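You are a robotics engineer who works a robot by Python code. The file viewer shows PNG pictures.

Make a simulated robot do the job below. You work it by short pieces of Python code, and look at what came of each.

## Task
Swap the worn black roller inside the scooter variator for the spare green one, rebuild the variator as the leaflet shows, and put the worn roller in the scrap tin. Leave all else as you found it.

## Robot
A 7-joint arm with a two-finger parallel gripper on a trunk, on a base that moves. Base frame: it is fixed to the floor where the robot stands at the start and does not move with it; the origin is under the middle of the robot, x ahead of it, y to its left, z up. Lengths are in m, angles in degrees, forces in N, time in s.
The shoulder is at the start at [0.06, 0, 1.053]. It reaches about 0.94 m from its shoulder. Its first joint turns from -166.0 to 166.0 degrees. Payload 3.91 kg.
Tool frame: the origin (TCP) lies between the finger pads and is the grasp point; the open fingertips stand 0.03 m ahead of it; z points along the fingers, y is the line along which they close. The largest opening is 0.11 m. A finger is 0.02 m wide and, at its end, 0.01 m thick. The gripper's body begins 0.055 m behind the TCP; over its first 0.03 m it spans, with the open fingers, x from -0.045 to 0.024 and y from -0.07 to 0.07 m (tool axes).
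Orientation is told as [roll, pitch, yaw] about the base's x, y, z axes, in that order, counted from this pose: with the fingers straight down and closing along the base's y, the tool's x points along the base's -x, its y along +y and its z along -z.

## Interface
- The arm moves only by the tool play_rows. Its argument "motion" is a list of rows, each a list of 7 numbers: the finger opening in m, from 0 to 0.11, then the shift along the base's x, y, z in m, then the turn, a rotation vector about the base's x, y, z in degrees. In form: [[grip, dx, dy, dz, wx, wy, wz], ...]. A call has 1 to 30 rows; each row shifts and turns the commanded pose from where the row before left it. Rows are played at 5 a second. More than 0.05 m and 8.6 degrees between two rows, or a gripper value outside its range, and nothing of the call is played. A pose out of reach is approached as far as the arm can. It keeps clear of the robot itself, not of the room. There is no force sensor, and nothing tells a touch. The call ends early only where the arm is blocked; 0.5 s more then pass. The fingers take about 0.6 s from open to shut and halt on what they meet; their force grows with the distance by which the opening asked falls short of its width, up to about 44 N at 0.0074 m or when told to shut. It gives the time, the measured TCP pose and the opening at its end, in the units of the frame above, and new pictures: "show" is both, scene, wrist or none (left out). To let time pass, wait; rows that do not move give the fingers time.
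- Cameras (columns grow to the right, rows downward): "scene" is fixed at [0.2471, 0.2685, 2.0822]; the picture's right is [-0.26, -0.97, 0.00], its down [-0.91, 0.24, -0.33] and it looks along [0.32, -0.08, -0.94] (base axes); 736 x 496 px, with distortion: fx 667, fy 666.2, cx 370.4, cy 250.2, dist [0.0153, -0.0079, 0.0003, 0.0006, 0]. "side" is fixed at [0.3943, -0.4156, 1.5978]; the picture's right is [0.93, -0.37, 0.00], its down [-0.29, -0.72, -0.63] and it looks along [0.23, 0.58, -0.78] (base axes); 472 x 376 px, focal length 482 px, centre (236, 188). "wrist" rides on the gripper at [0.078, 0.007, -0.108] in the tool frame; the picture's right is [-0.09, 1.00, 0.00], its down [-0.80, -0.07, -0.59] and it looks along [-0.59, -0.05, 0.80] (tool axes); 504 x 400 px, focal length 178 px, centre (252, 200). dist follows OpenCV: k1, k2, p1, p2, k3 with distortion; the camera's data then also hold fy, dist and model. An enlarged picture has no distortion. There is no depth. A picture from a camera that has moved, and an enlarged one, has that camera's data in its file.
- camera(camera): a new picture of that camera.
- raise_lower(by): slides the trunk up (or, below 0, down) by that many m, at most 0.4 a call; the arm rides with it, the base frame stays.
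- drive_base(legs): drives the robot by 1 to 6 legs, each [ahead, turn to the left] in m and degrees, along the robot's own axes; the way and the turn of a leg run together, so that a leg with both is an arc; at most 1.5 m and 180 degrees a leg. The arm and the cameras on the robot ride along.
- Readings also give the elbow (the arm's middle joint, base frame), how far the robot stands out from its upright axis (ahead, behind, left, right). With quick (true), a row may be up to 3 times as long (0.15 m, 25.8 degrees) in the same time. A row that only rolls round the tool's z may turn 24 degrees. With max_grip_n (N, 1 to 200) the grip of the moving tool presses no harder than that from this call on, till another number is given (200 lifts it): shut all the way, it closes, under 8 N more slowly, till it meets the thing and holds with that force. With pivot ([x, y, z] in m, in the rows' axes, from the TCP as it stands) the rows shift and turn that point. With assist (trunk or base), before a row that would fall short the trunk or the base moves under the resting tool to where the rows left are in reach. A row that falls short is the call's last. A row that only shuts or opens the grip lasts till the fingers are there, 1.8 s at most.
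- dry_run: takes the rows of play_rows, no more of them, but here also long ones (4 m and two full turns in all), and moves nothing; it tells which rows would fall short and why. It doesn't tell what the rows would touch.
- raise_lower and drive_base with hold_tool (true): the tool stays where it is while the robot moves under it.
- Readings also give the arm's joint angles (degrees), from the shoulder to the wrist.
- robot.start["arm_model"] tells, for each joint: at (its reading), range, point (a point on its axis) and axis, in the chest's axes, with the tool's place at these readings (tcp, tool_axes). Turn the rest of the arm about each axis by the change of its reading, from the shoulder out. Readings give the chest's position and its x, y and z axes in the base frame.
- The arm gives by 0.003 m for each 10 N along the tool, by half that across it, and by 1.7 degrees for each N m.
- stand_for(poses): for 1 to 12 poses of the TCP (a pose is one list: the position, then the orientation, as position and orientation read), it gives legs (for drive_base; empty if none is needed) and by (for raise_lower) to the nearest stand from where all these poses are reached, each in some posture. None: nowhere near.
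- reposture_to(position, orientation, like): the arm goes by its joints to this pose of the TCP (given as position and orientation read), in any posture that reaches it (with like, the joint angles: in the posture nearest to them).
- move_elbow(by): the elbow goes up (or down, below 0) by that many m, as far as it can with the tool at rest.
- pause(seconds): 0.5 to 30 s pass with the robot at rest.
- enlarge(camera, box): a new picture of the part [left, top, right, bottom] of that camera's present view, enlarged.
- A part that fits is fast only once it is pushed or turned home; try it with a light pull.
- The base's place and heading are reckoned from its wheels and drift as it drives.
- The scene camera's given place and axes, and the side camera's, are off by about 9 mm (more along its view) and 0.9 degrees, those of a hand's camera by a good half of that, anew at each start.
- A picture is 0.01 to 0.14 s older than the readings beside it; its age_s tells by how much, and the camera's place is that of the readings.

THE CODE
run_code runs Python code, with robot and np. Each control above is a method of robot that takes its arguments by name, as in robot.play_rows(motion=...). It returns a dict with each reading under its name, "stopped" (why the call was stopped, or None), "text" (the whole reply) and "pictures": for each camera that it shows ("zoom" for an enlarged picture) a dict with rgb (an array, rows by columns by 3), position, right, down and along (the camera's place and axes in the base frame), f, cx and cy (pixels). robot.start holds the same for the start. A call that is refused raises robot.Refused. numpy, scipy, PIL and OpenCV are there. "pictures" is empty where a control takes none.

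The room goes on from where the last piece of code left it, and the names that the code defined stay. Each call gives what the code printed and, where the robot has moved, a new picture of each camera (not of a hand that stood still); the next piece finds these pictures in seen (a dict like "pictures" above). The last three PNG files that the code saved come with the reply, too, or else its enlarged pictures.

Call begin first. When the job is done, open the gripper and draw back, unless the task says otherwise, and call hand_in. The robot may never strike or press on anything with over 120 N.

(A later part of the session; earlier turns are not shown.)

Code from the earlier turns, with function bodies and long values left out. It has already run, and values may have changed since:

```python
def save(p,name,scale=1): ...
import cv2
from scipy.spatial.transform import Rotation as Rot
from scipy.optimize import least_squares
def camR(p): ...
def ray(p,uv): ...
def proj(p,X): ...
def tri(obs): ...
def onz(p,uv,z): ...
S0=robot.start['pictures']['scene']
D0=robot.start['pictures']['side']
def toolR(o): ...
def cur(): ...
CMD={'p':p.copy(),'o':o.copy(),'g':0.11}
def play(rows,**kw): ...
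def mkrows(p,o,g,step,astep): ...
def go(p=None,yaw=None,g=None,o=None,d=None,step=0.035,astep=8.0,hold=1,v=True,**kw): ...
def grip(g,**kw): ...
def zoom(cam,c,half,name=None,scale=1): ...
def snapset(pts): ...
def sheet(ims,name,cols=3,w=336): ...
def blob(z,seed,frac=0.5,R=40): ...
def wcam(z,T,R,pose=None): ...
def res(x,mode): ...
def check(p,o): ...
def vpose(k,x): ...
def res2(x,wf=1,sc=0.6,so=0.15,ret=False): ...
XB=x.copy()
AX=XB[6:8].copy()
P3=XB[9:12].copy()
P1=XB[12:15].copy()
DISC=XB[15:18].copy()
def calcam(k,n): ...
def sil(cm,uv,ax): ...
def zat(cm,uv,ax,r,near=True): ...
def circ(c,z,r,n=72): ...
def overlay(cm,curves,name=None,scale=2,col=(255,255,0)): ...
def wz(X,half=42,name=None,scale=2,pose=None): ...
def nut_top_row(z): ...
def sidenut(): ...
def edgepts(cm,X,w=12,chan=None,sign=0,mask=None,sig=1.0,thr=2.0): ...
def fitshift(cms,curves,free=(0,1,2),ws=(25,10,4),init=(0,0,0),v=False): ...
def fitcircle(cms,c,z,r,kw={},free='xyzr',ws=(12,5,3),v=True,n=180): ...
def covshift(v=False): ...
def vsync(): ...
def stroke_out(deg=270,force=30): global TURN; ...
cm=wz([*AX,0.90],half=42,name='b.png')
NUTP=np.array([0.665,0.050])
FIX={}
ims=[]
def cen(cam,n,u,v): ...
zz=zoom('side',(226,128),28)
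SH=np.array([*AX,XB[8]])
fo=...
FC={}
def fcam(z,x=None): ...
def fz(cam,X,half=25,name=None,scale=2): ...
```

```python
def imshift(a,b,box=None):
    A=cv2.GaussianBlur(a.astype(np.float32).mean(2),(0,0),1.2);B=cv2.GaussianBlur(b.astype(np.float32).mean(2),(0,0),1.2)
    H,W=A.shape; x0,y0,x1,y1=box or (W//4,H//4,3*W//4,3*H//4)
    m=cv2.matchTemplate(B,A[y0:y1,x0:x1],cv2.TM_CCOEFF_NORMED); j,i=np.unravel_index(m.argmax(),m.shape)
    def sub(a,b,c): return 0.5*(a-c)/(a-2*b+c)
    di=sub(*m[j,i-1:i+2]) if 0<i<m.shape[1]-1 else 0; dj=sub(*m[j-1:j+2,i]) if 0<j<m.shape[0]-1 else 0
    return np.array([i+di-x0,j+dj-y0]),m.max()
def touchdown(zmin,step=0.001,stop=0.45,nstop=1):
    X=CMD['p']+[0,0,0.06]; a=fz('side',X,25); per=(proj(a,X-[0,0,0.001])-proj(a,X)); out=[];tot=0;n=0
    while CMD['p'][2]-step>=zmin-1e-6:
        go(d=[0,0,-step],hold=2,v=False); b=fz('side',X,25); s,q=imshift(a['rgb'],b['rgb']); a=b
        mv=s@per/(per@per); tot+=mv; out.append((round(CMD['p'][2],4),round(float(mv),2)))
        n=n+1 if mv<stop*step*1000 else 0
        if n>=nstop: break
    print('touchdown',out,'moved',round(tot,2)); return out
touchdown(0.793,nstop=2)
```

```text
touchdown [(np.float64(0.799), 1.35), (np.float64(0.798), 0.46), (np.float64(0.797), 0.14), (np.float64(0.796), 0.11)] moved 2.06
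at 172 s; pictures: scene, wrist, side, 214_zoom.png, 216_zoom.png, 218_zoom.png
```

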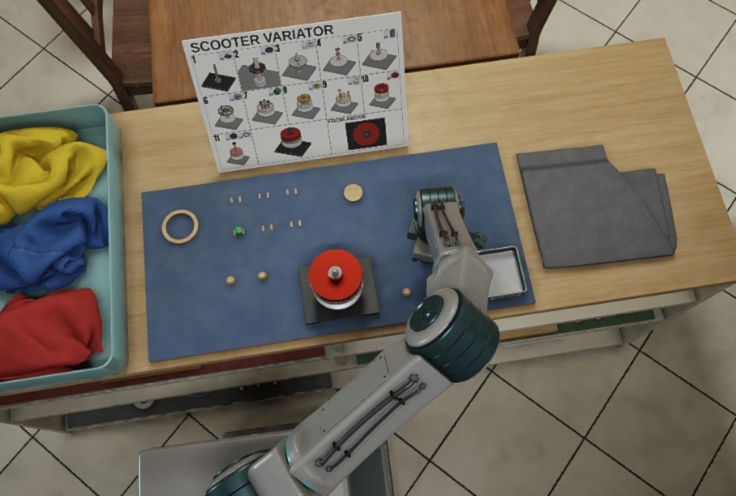

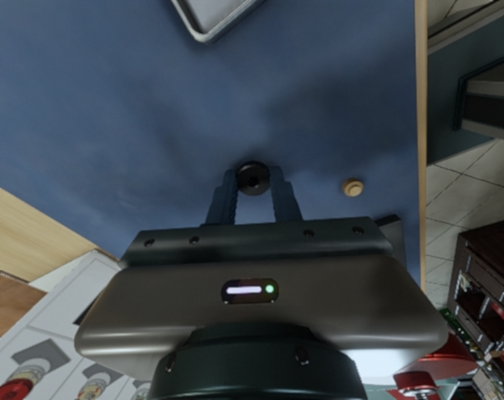

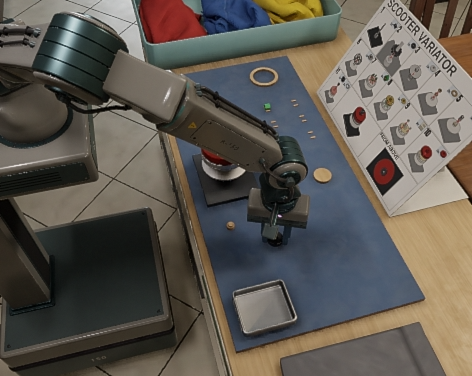

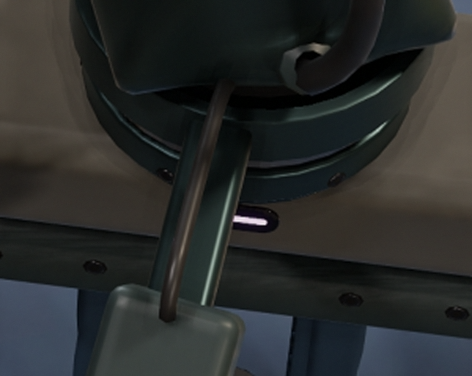

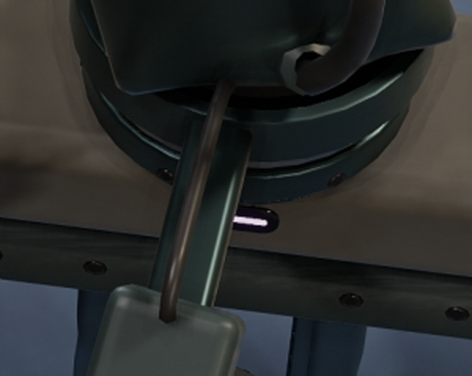

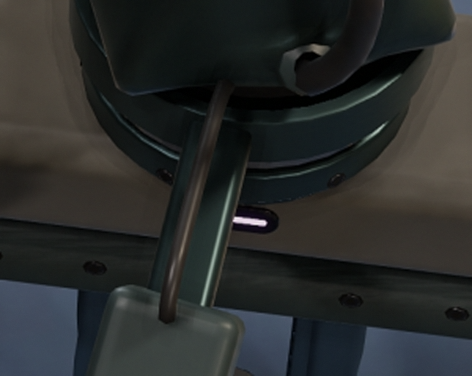

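```python
go(d=[0,0,0.0018],hold=2); NUT_Z=cur()[0][2]; grip(0.05)
go(d=[0,0,0.03],step=0.01); NUTV=wz([*NUTP,0.777],name='a.png')
go([*NUTP,0.96]); 
WV=[]
for p,o in [([*AX,0.945],[0,0,60]),([*AX,0.945],[0,0,-80]),([AX[0]-0.003,AX[1]+0.012,0.95],[0,-35,-80])]:
    if o[1]==0 and o[2]==60: go([*AX,0.96],v=False)
    go(p,o=o,hold=2)
    d,cm=covshift(v=True); CMD['p']=CMD['p']-d
    WV.append(wz([*AX,0.892]))
    if o[1]==0: save(WV[-1],'b.png',2)
save(WV[-1],'c.png',2)
```

```text
cmd [0.665  0.05   0.7978] [ 0.  0. 60.] err mm [-0.7 -1.3 -0.6] [0.1 0.2 0.1] open 0.029 j7 -69.7
grip 0.05 -> 0.0502 err mm [-0.7 -1.3 -0.7] None
cmd [0.665  0.05   0.8278] [ 0.  0. 60.] err mm [-0.3 -0.2 -2.2] [0.1 0.2 0.1] open 0.0502 j7 -70.4
cmd [0.665 0.05  0.96 ] [ 0.  0. 60.] err mm [-1.6  0.8 -1.8] [-0.1  0.2  0.1] open 0.0502 j7 -76.2
cmd [0.6288 0.2463 0.945 ] [ 0.  0. 60.] err mm [0.  0.  0.2] [0.  0.2 0. ] open 0.0502 j7 -56.0
fit shift mm [-0.55  0.31  0.28] inl 117 / 127
cmd [0.6288 0.2463 0.945 ] [  0.   0. -80.] err mm [-1.2  0.8 -1. ] [ 0.   0.  -0.2] open 0.0502 j7 63.2
fit shift mm [0.53 0.84 0.94] inl 123 / 128
cmd [0.6258 0.2583 0.95  ] [  0. -35. -80.] err mm [-0.7  0.5 -0.4] [ 0.1 -0.1  0. ] open 0.0502 j7 129.9
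fit shift mm [-0.04 -0.04  0.43] inl 144 / 155
at 184 s; pictures: scene, wrist, side, a.png, b.png, c.png
```

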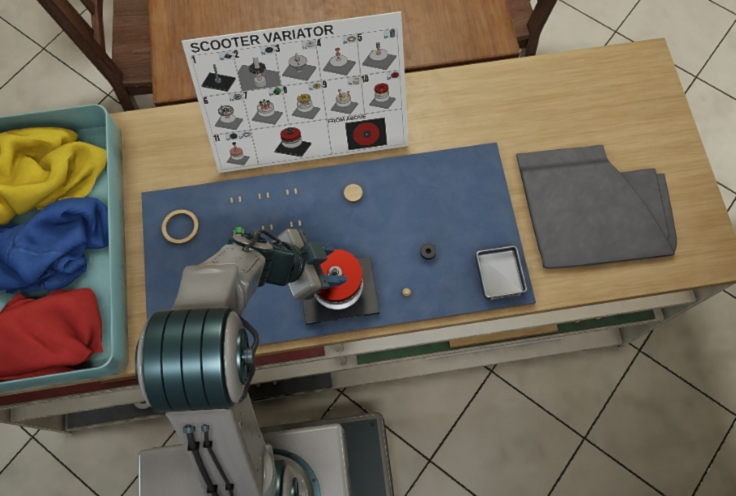

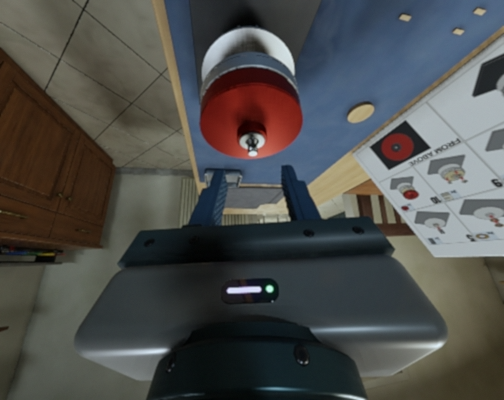

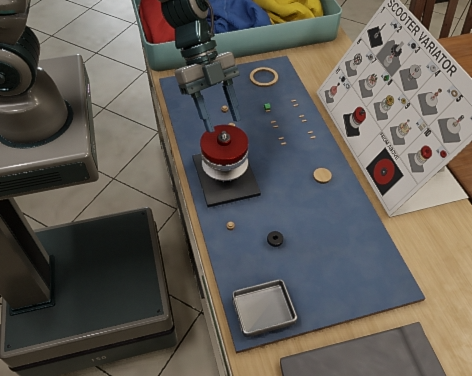

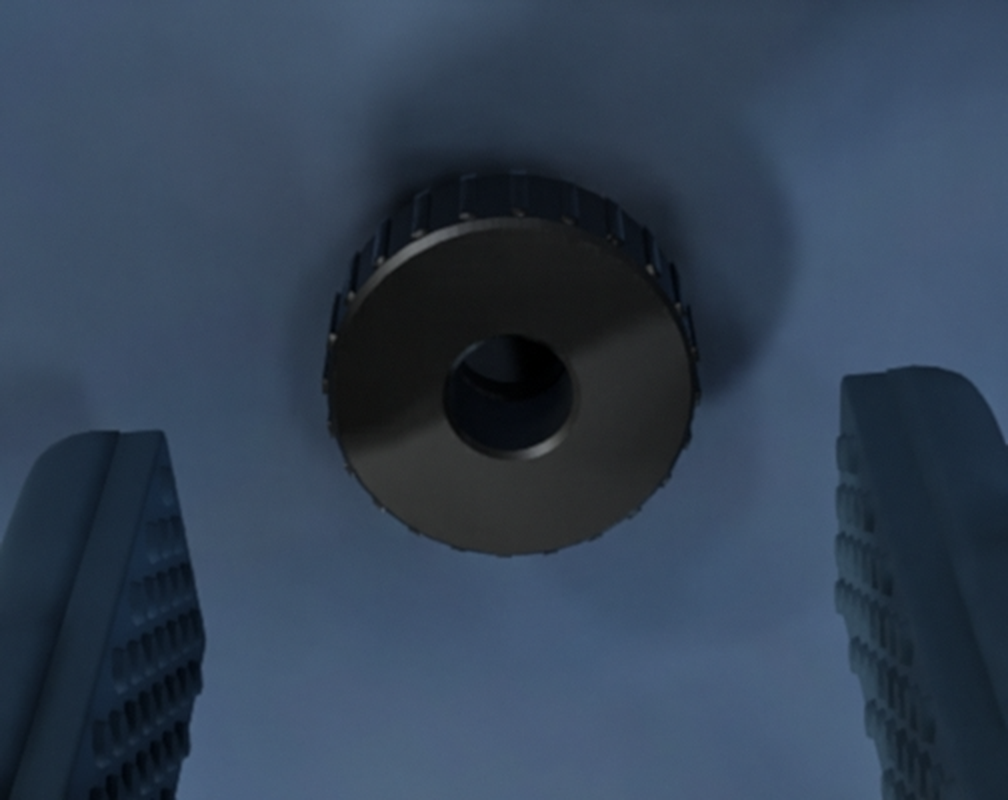

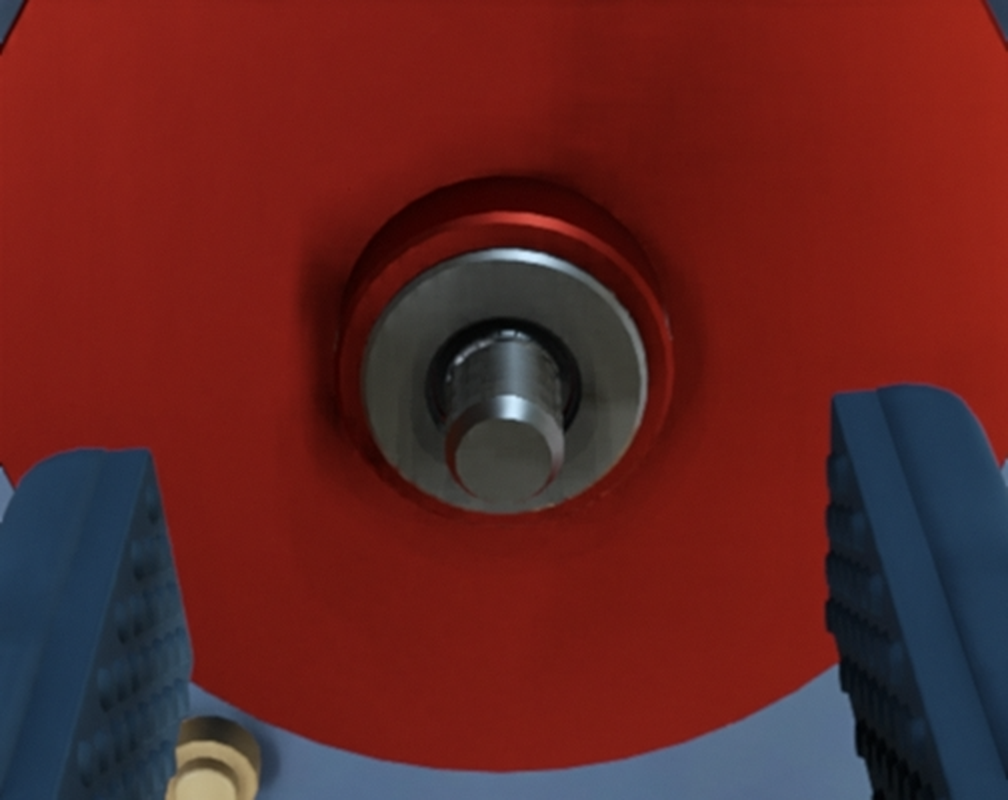

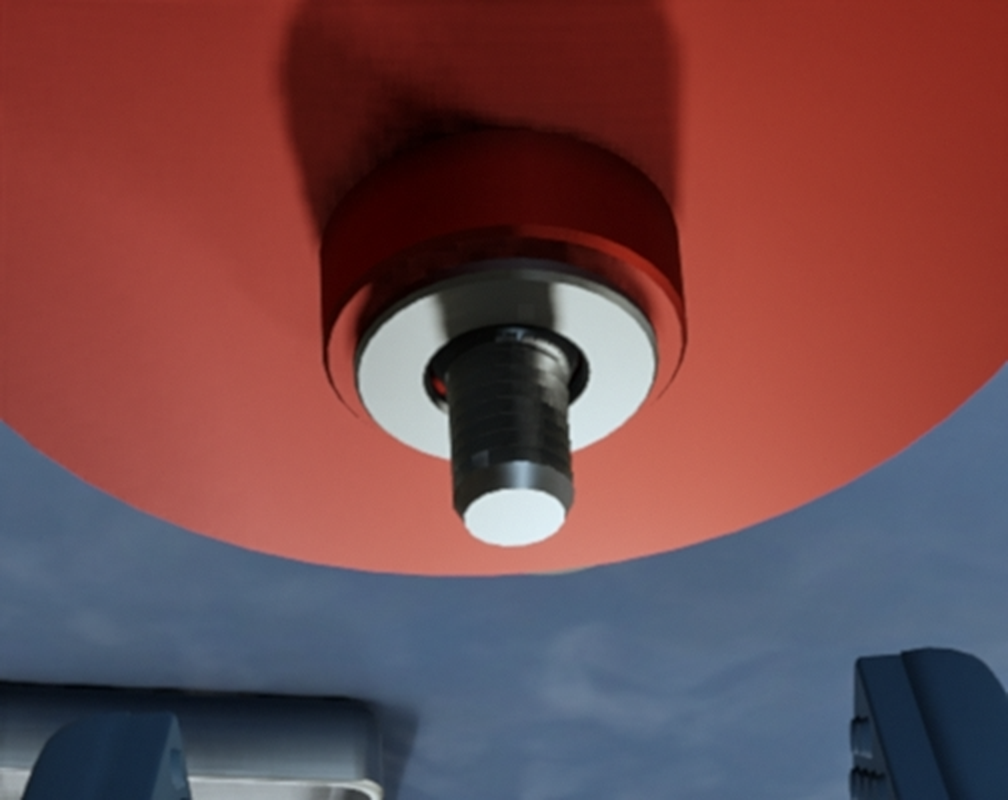

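```python
cm=WV[-1]; h=lambda u,v:(u/2,v/2)
print('washer R',sil(cm,h(356,375),AX),sil(cm,h(659,365),AX),'ID',sil(cm,h(424,378),AX),sil(cm,h(590,372),AX),'shaft',sil(cm,h(452,460),AX),sil(cm,h(572,460),AX))
print('boss',sil(cm,h(322,300),AX),sil(cm,h(685,300),AX))
for v in [259,270,278]: print(v,zat(cm,h(510,v),AX,0.0125),zat(cm,h(510,v),AX,0.012))
print('boss chamfer',zat(cm,h(510,225),AX,0.0147),zat(cm,h(510,236),AX,0.014),'bottom',zat(cm,h(510,127),AX,0.0147))
print('tip',zat(cm,h(514,489),AX,0.004),zat(cm,h(514,546),AX,0.004,False))
WS=fitcircle(WV,AX,0.890,0.0122,dict(chan=(-1,1,0.3),sign=-1),ws=(8,4,3))
go([*AX,0.945],o=[0,0,-80],g=0.032,hold=2)
vsync(); go([*AX,0.925],step=0.008,hold=2); vsync()
cm=wz([*AX,0.892]); overlay(cm,[circ(WS,WS[2],WS[3])],'a.png'); fz('side',[*AX,0.892],20,'b.png');
```

```text
washer R 0.012058985217383026 0.012336748554089496 ID 0.006598850618186981 0.006790267269266568 shaft 0.004667345248569263 0.004853020879036384
boss 0.014618809391732233 0.014867497180370082
259 0.8883738087949371 0.8879631865375212
270 0.8893743644005 0.8889676221034758
278 0.8900994423376742 0.8896955055004402
boss chamfer 0.8871135930458284 0.8875240577635459 bottom 0.8780512302483446
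tip 0.9028114217256467 0.9027833619384206
circle mm [628.76 246.28 889.05  12.47] inl 432 / 501
cmd [0.6288 0.2463 0.945 ] [  0.   0. -80.] err mm [-0.1  2.4  2.6] [ 0.   0.  -0.2] open 0.0318 j7 61.6
 sync [0.3 0.2 1.3] meas-now [-0.3  2.3  1.3]
cmd [0.6288 0.2463 0.925 ] [  0.   0. -80.] err mm [ 0.   0.  -1.2] [ 0.  -0.1 -0.2] open 0.0318 j7 64.2
 sync [ 0.2 -0.4  0.8] meas-now [-0.1  0.5 -2. ]
at 187 s; pictures: scene, wrist, side, a.png, b.png
```

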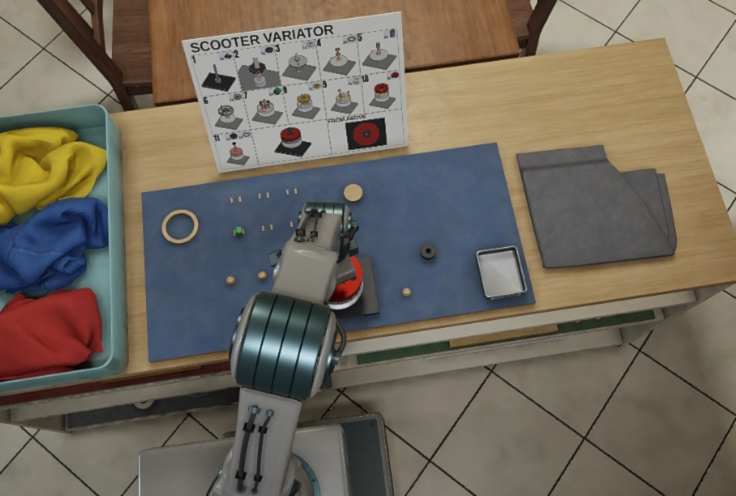

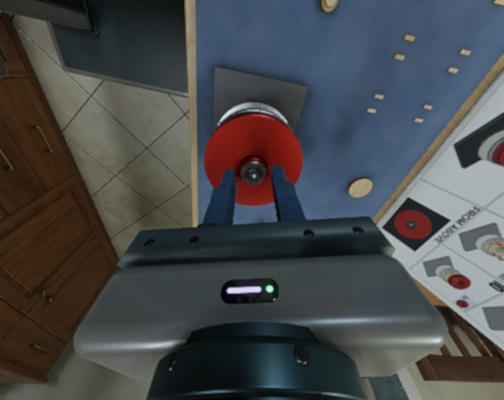

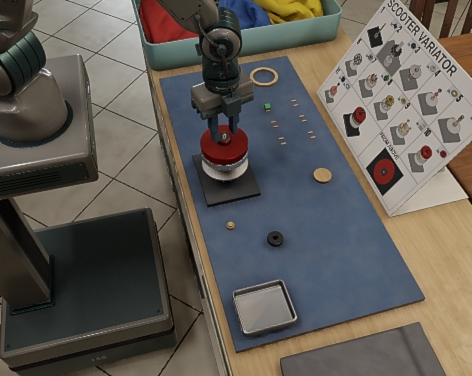

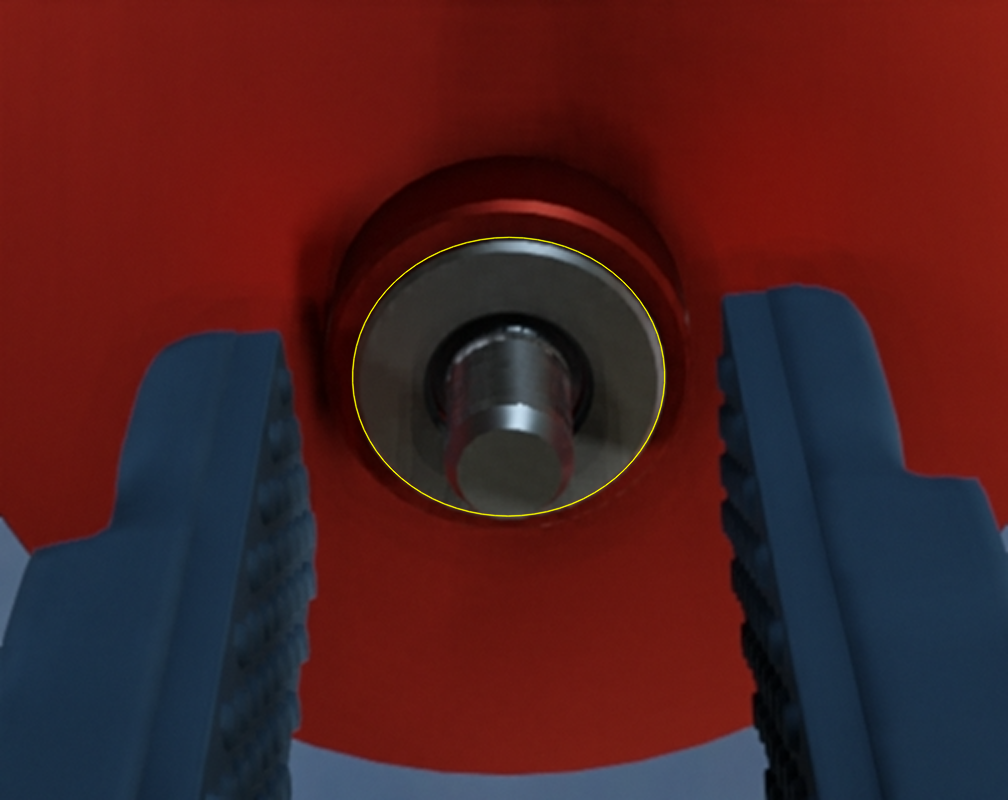

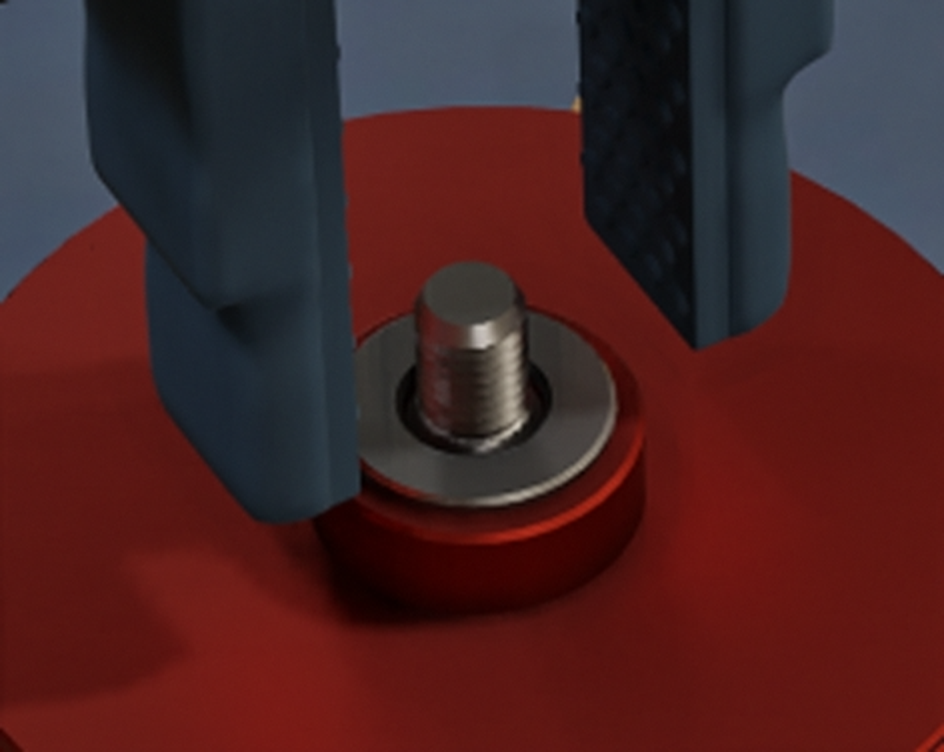

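```python
grip(0.0264)
def vpos():
    d,cm=covshift(); return CMD['p']-d
go([*AX,0.9215],step=0.004,hold=2,v=False); vsync(); go([*AX,0.9208],hold=2,v=False)
last=vpos(); print(last)
for i in range(7):
    go(d=[0,0,-0.0006],hold=2,v=False); p=vpos(); print(np.round(CMD['p'][2],4),np.round(p*1000,2)); 
    if last[2]-p[2]<0.0002 and p[2]<0.9195: break
    last=p
cm=wz([*AX,0.892],name='a.png'); fz('side',[*AX,0.892],20,'b.png');
```

```text
grip 0.0264 -> 0.0267 err mm [-0.   0.6 -2.2] None
 sync [ 0.6  0.2 -0.9] meas-now [0.7 1.4 0. ]
[0.6283 0.2466 0.9206]
0.9202 [628.37 246.58 920.58]
0.9196 [628.37 246.57 920.58]
0.919 [627.37 246.85 919.46]
0.9184 [627.2  245.88 918.63]
0.9178 [627.2  245.91 918.61]
at 193 s; pictures: scene, wrist, side, a.png, b.png
```

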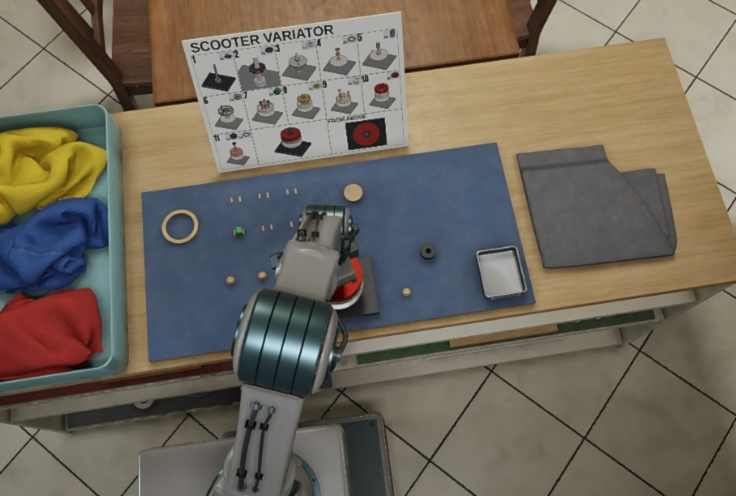

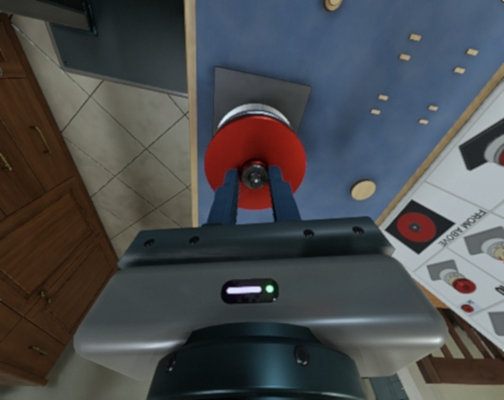

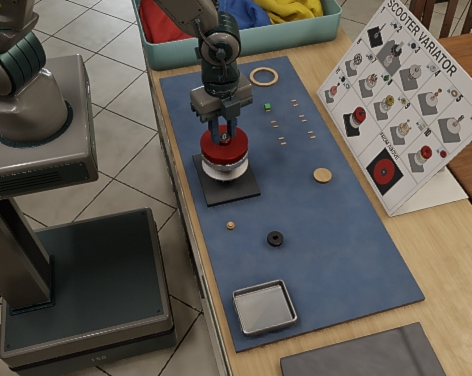

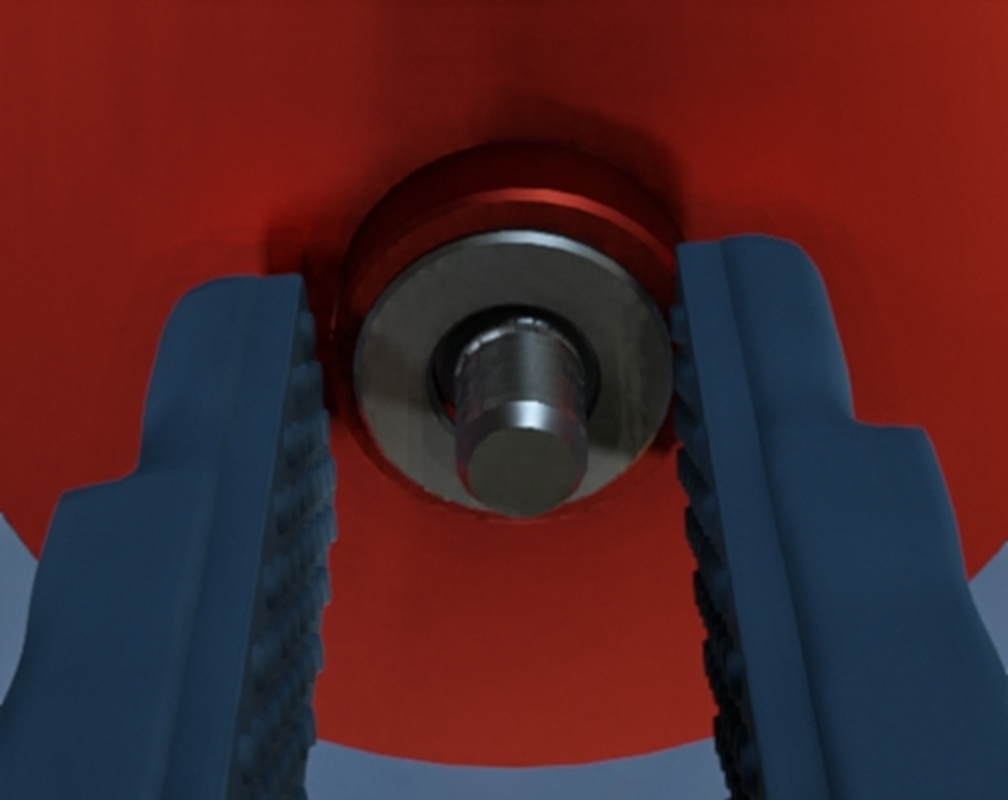

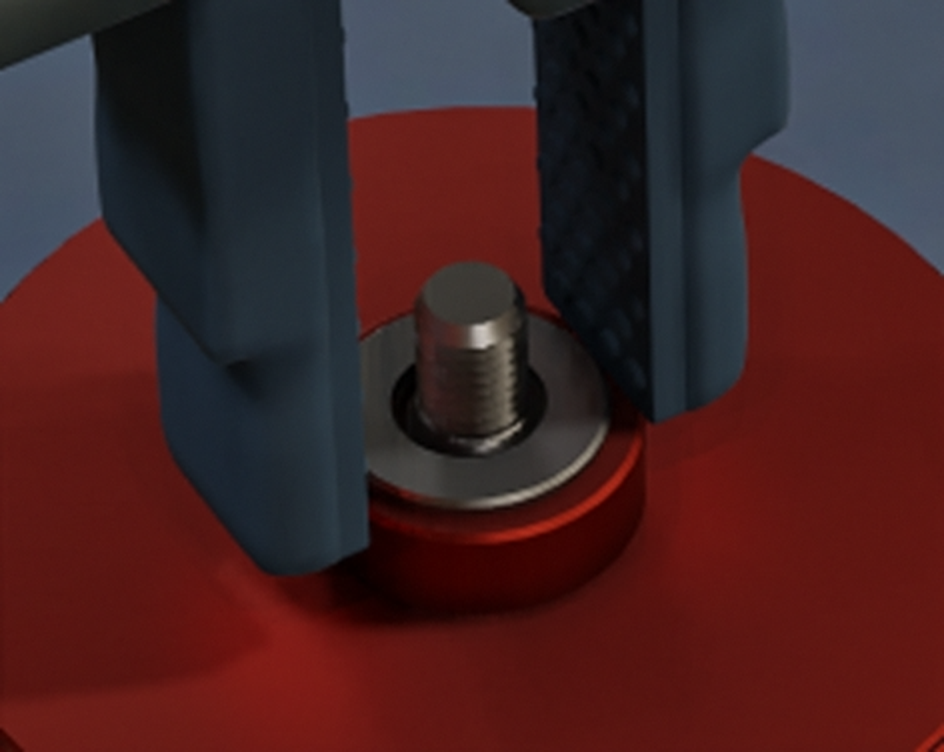

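```python
go(d=[0.0012,0.0002,0],hold=3,v=False); print(np.round(CMD['p'][2],4),np.round(vpos()*1000,2))
for i in range(2):
    go(d=[0,0,-0.0006],hold=3,v=False); p=vpos(); print(np.round(CMD['p'][2],4),np.round(p*1000,2)); 
cm=wz([*AX,0.892],name='a.png'); fz('side',[*AX,0.892],20,'b.png');
```

```text
0.9178 [627.62 246.5  918.62]
0.9172 [627.76 246.4  918.57]
0.9166 [627.8  246.34 918.56]
at 195 s; pictures: scene, wrist, side, a.png, b.png
```

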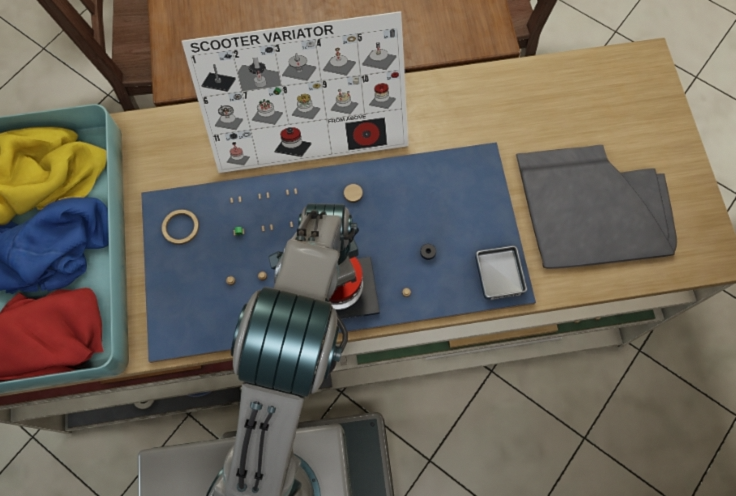

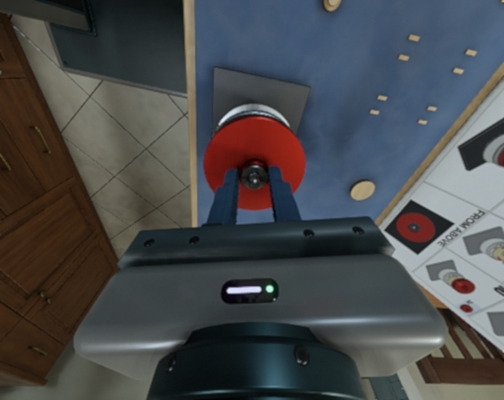

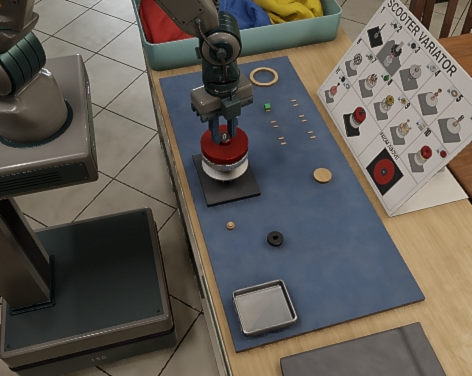

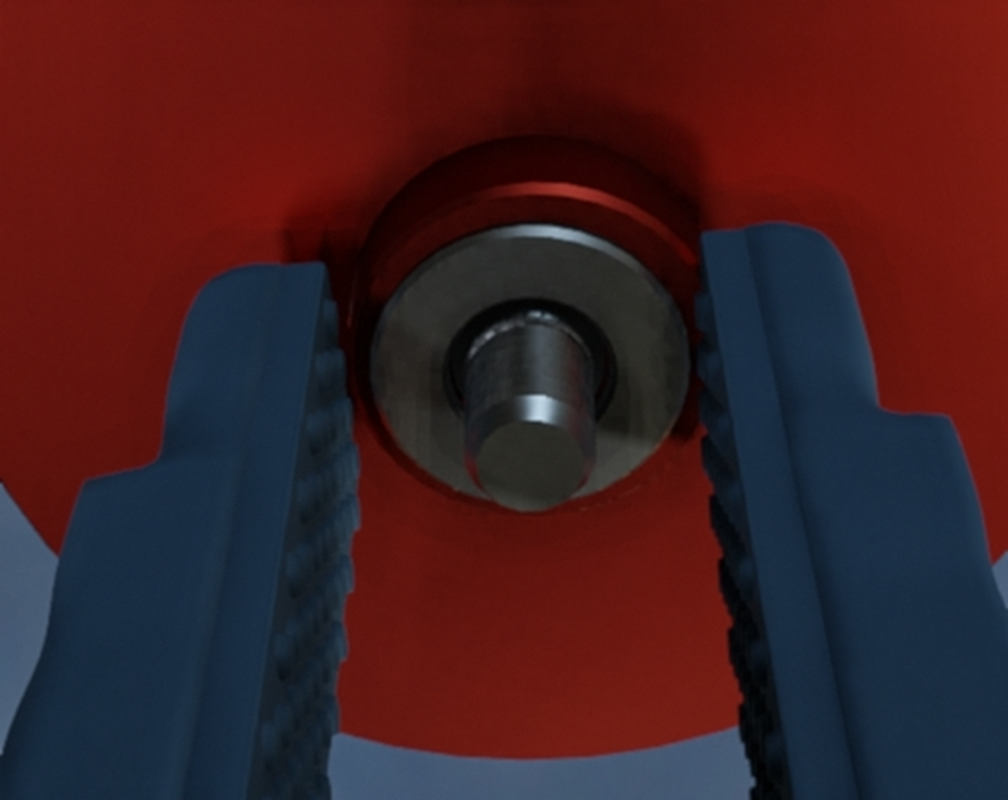

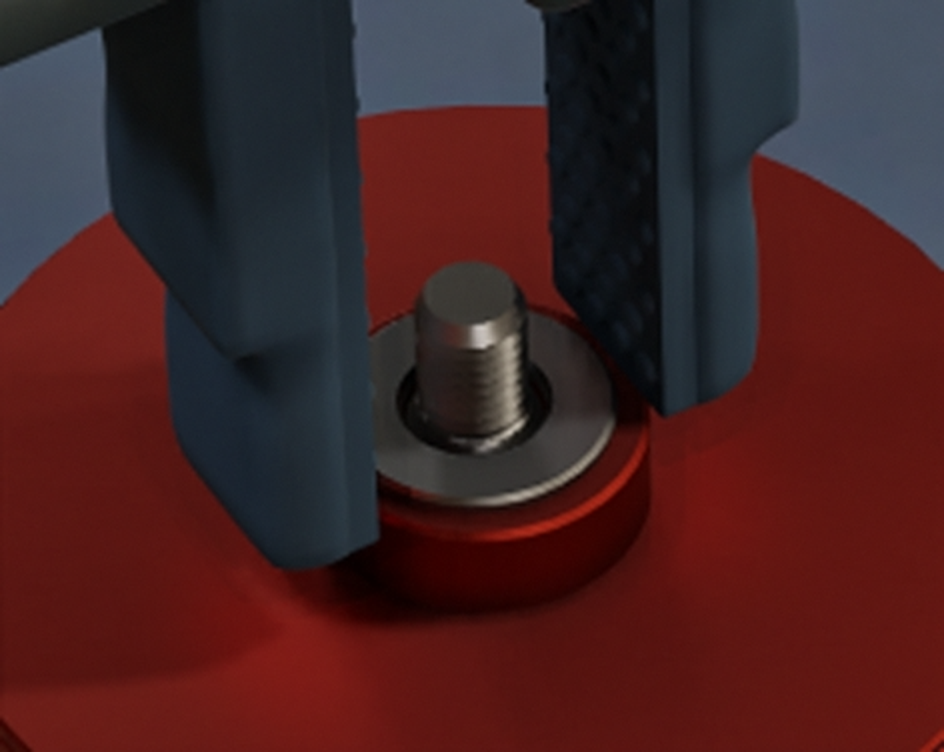

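```python
go(d=[-0.0005,0,0.0014],hold=3,v=False); print(np.round(vpos()*1000,2))
grip(0.0,max_grip_n=12); print(np.round(vpos()*1000,2))
go(d=[0,0,0.005],step=0.0015,hold=3); print(np.round(vpos()*1000,2))
cm=wz([*AX,0.892],name='a.png'); fz('side',[*AX,0.892],20,'b.png');
```

```text
[627.7  246.35 918.6 ]
grip 0.0 -> 0.0229 err mm [-1.8 -0.3  0.2] None
[628.04 246.57 918.6 ]
cmd [0.6295 0.2465 0.923 ] [  0.   0. -80.] err mm [-0.3  0.4 -0.5] [-0.2 -0.1 -0.1] open 0.0229 j7 64.2
[628.08 246.03 923.42]
at 199 s; pictures: scene, wrist, side, a.png, b.png
```

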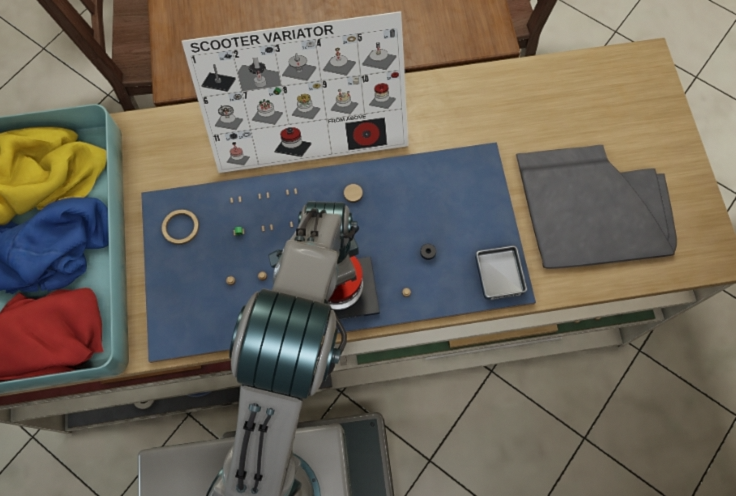

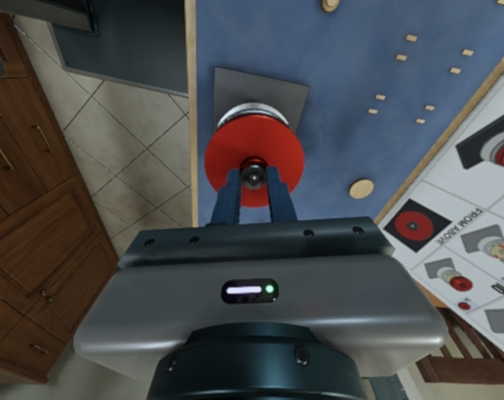

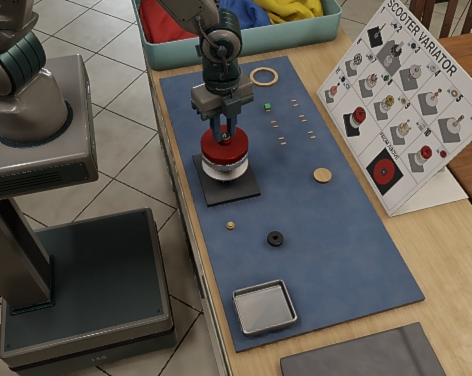

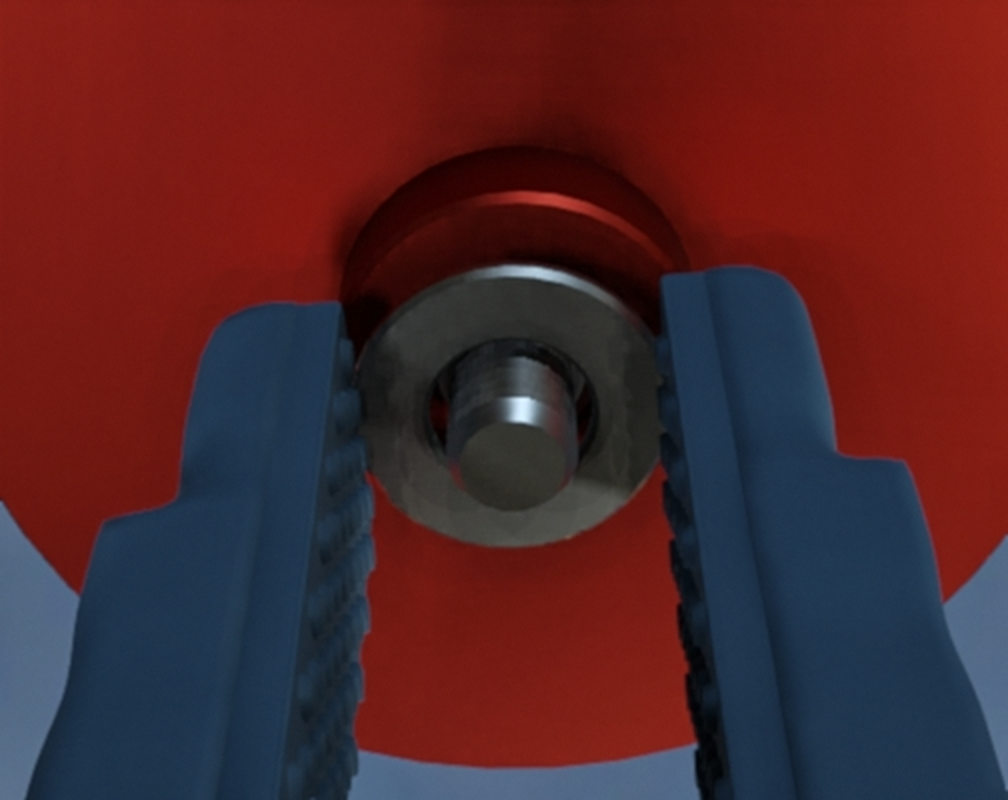

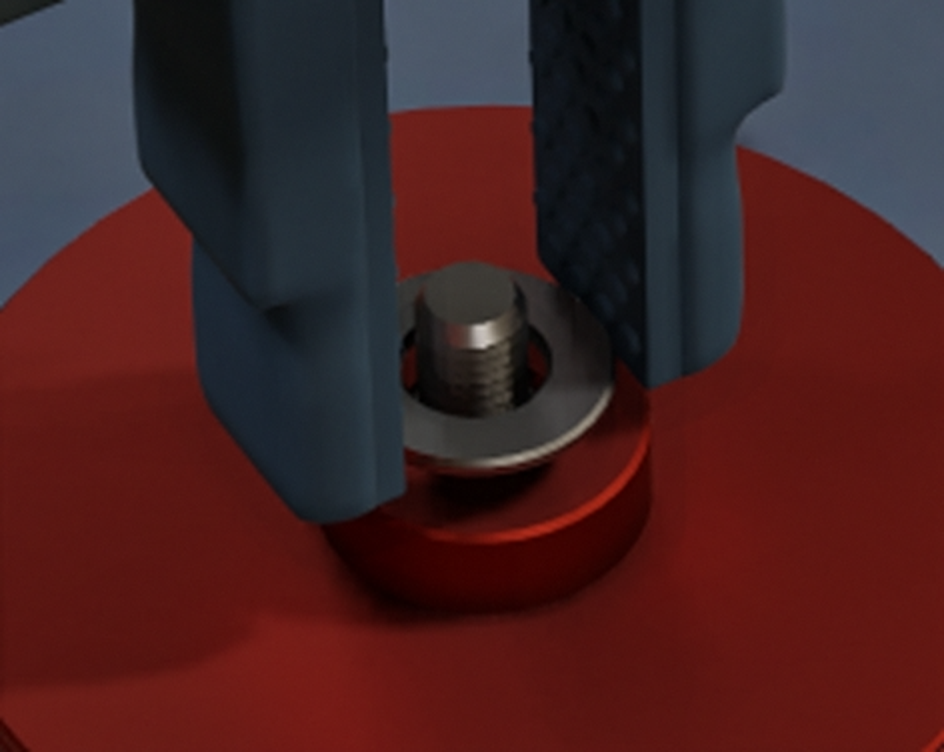

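```python
go(d=[0,0,0.016],step=0.003,v=False); go(d=[0,0,0.02],step=0.01,v=False)
go(yaw=90,astep=7)
go([P3[0],P3[1],0.96],step=0.025); go([P3[0],P3[1],0.84],step=0.025); go([P3[0],P3[1],0.818],step=0.01,hold=3)
cm=wz([P3[0],P3[1],0.78]); overlay(cm,[circ(P3,P3[2],0.0055),circ(P3,0.7696,0.0087),(circ(CMD['p'],CMD['p'][2]-0.0293,0.0122),(0,255,0))],'a.png'); fz('side',[P3[0],P3[1],0.78],20,'b.png');
```

```text
cmd [0.6295 0.2465 0.959 ] [ 0.  0. 90.] err mm [-1.2  2.3  0.2] [0.1 0.1 0. ] open 0.0229 j7 -85.5
cmd [0.5918 0.1149 0.96  ] [ 0.  0. 90.] err mm [-0.8  0.7 -1.3] [ 0.1  0.1 -0.1] open 0.0229 j7 -102.2
cmd [0.5918 0.1149 0.84  ] [ 0.  0. 90.] err mm [ 0.1 -0.3 -1.5] [ 0.   0.2 -0.3] open 0.0229 j7 -91.9
cmd [0.5918 0.1149 0.818 ] [ 0.  0. 90.] err mm [ 0.2 -0.7 -2.2] [0.  0.1 0. ] open 0.0229 j7 -90.2
at 211 s; pictures: scene, wrist, side, a.png, b.png
```

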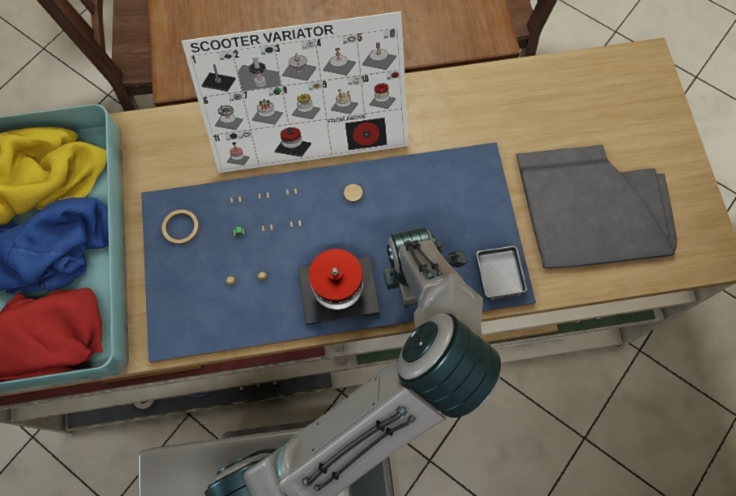

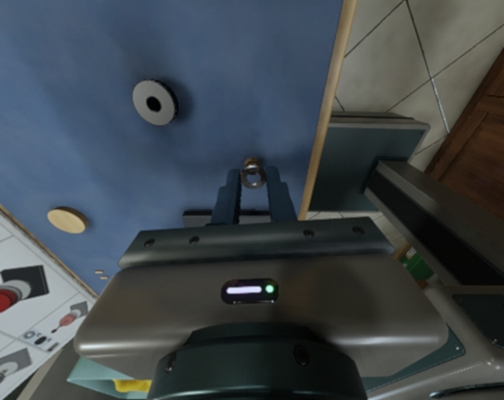

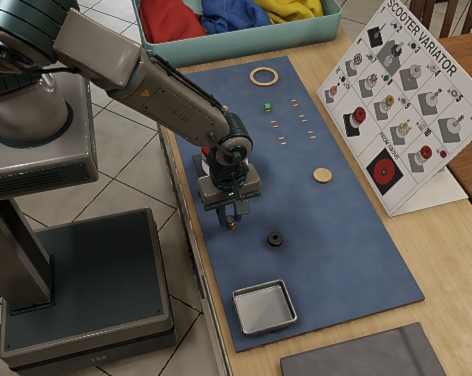

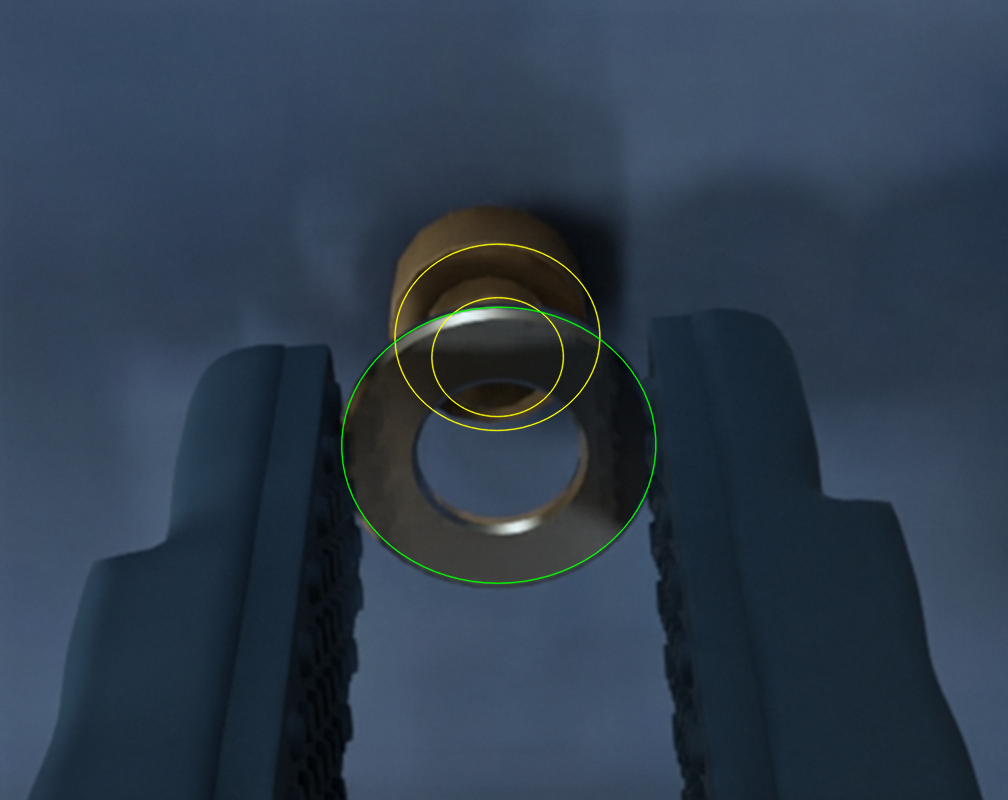

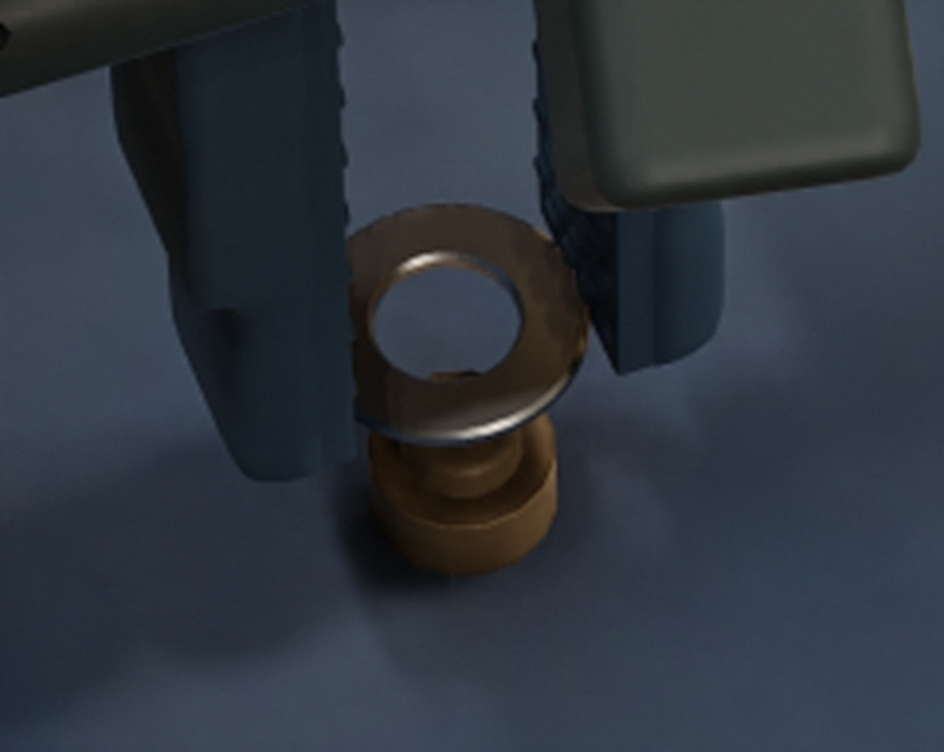

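```python
go(d=[0.0008,0,-0.010],step=0.004,hold=3)
cm=wz([P3[0],P3[1],0.775]); overlay(cm,[circ(CMD['p'],CMD['p'][2]-0.0345,0.0055)],'a.png'); fz('side',[P3[0],P3[1],0.775],16,'b.png');
```

```text
cmd [0.5926 0.1149 0.808 ] [ 0.  0. 90.] err mm [-1.4  0.  -0.9] [0.  0.1 0. ] open 0.0229 j7 -89.5
at 212 s; pictures: scene, wrist, side, a.png, b.png
```

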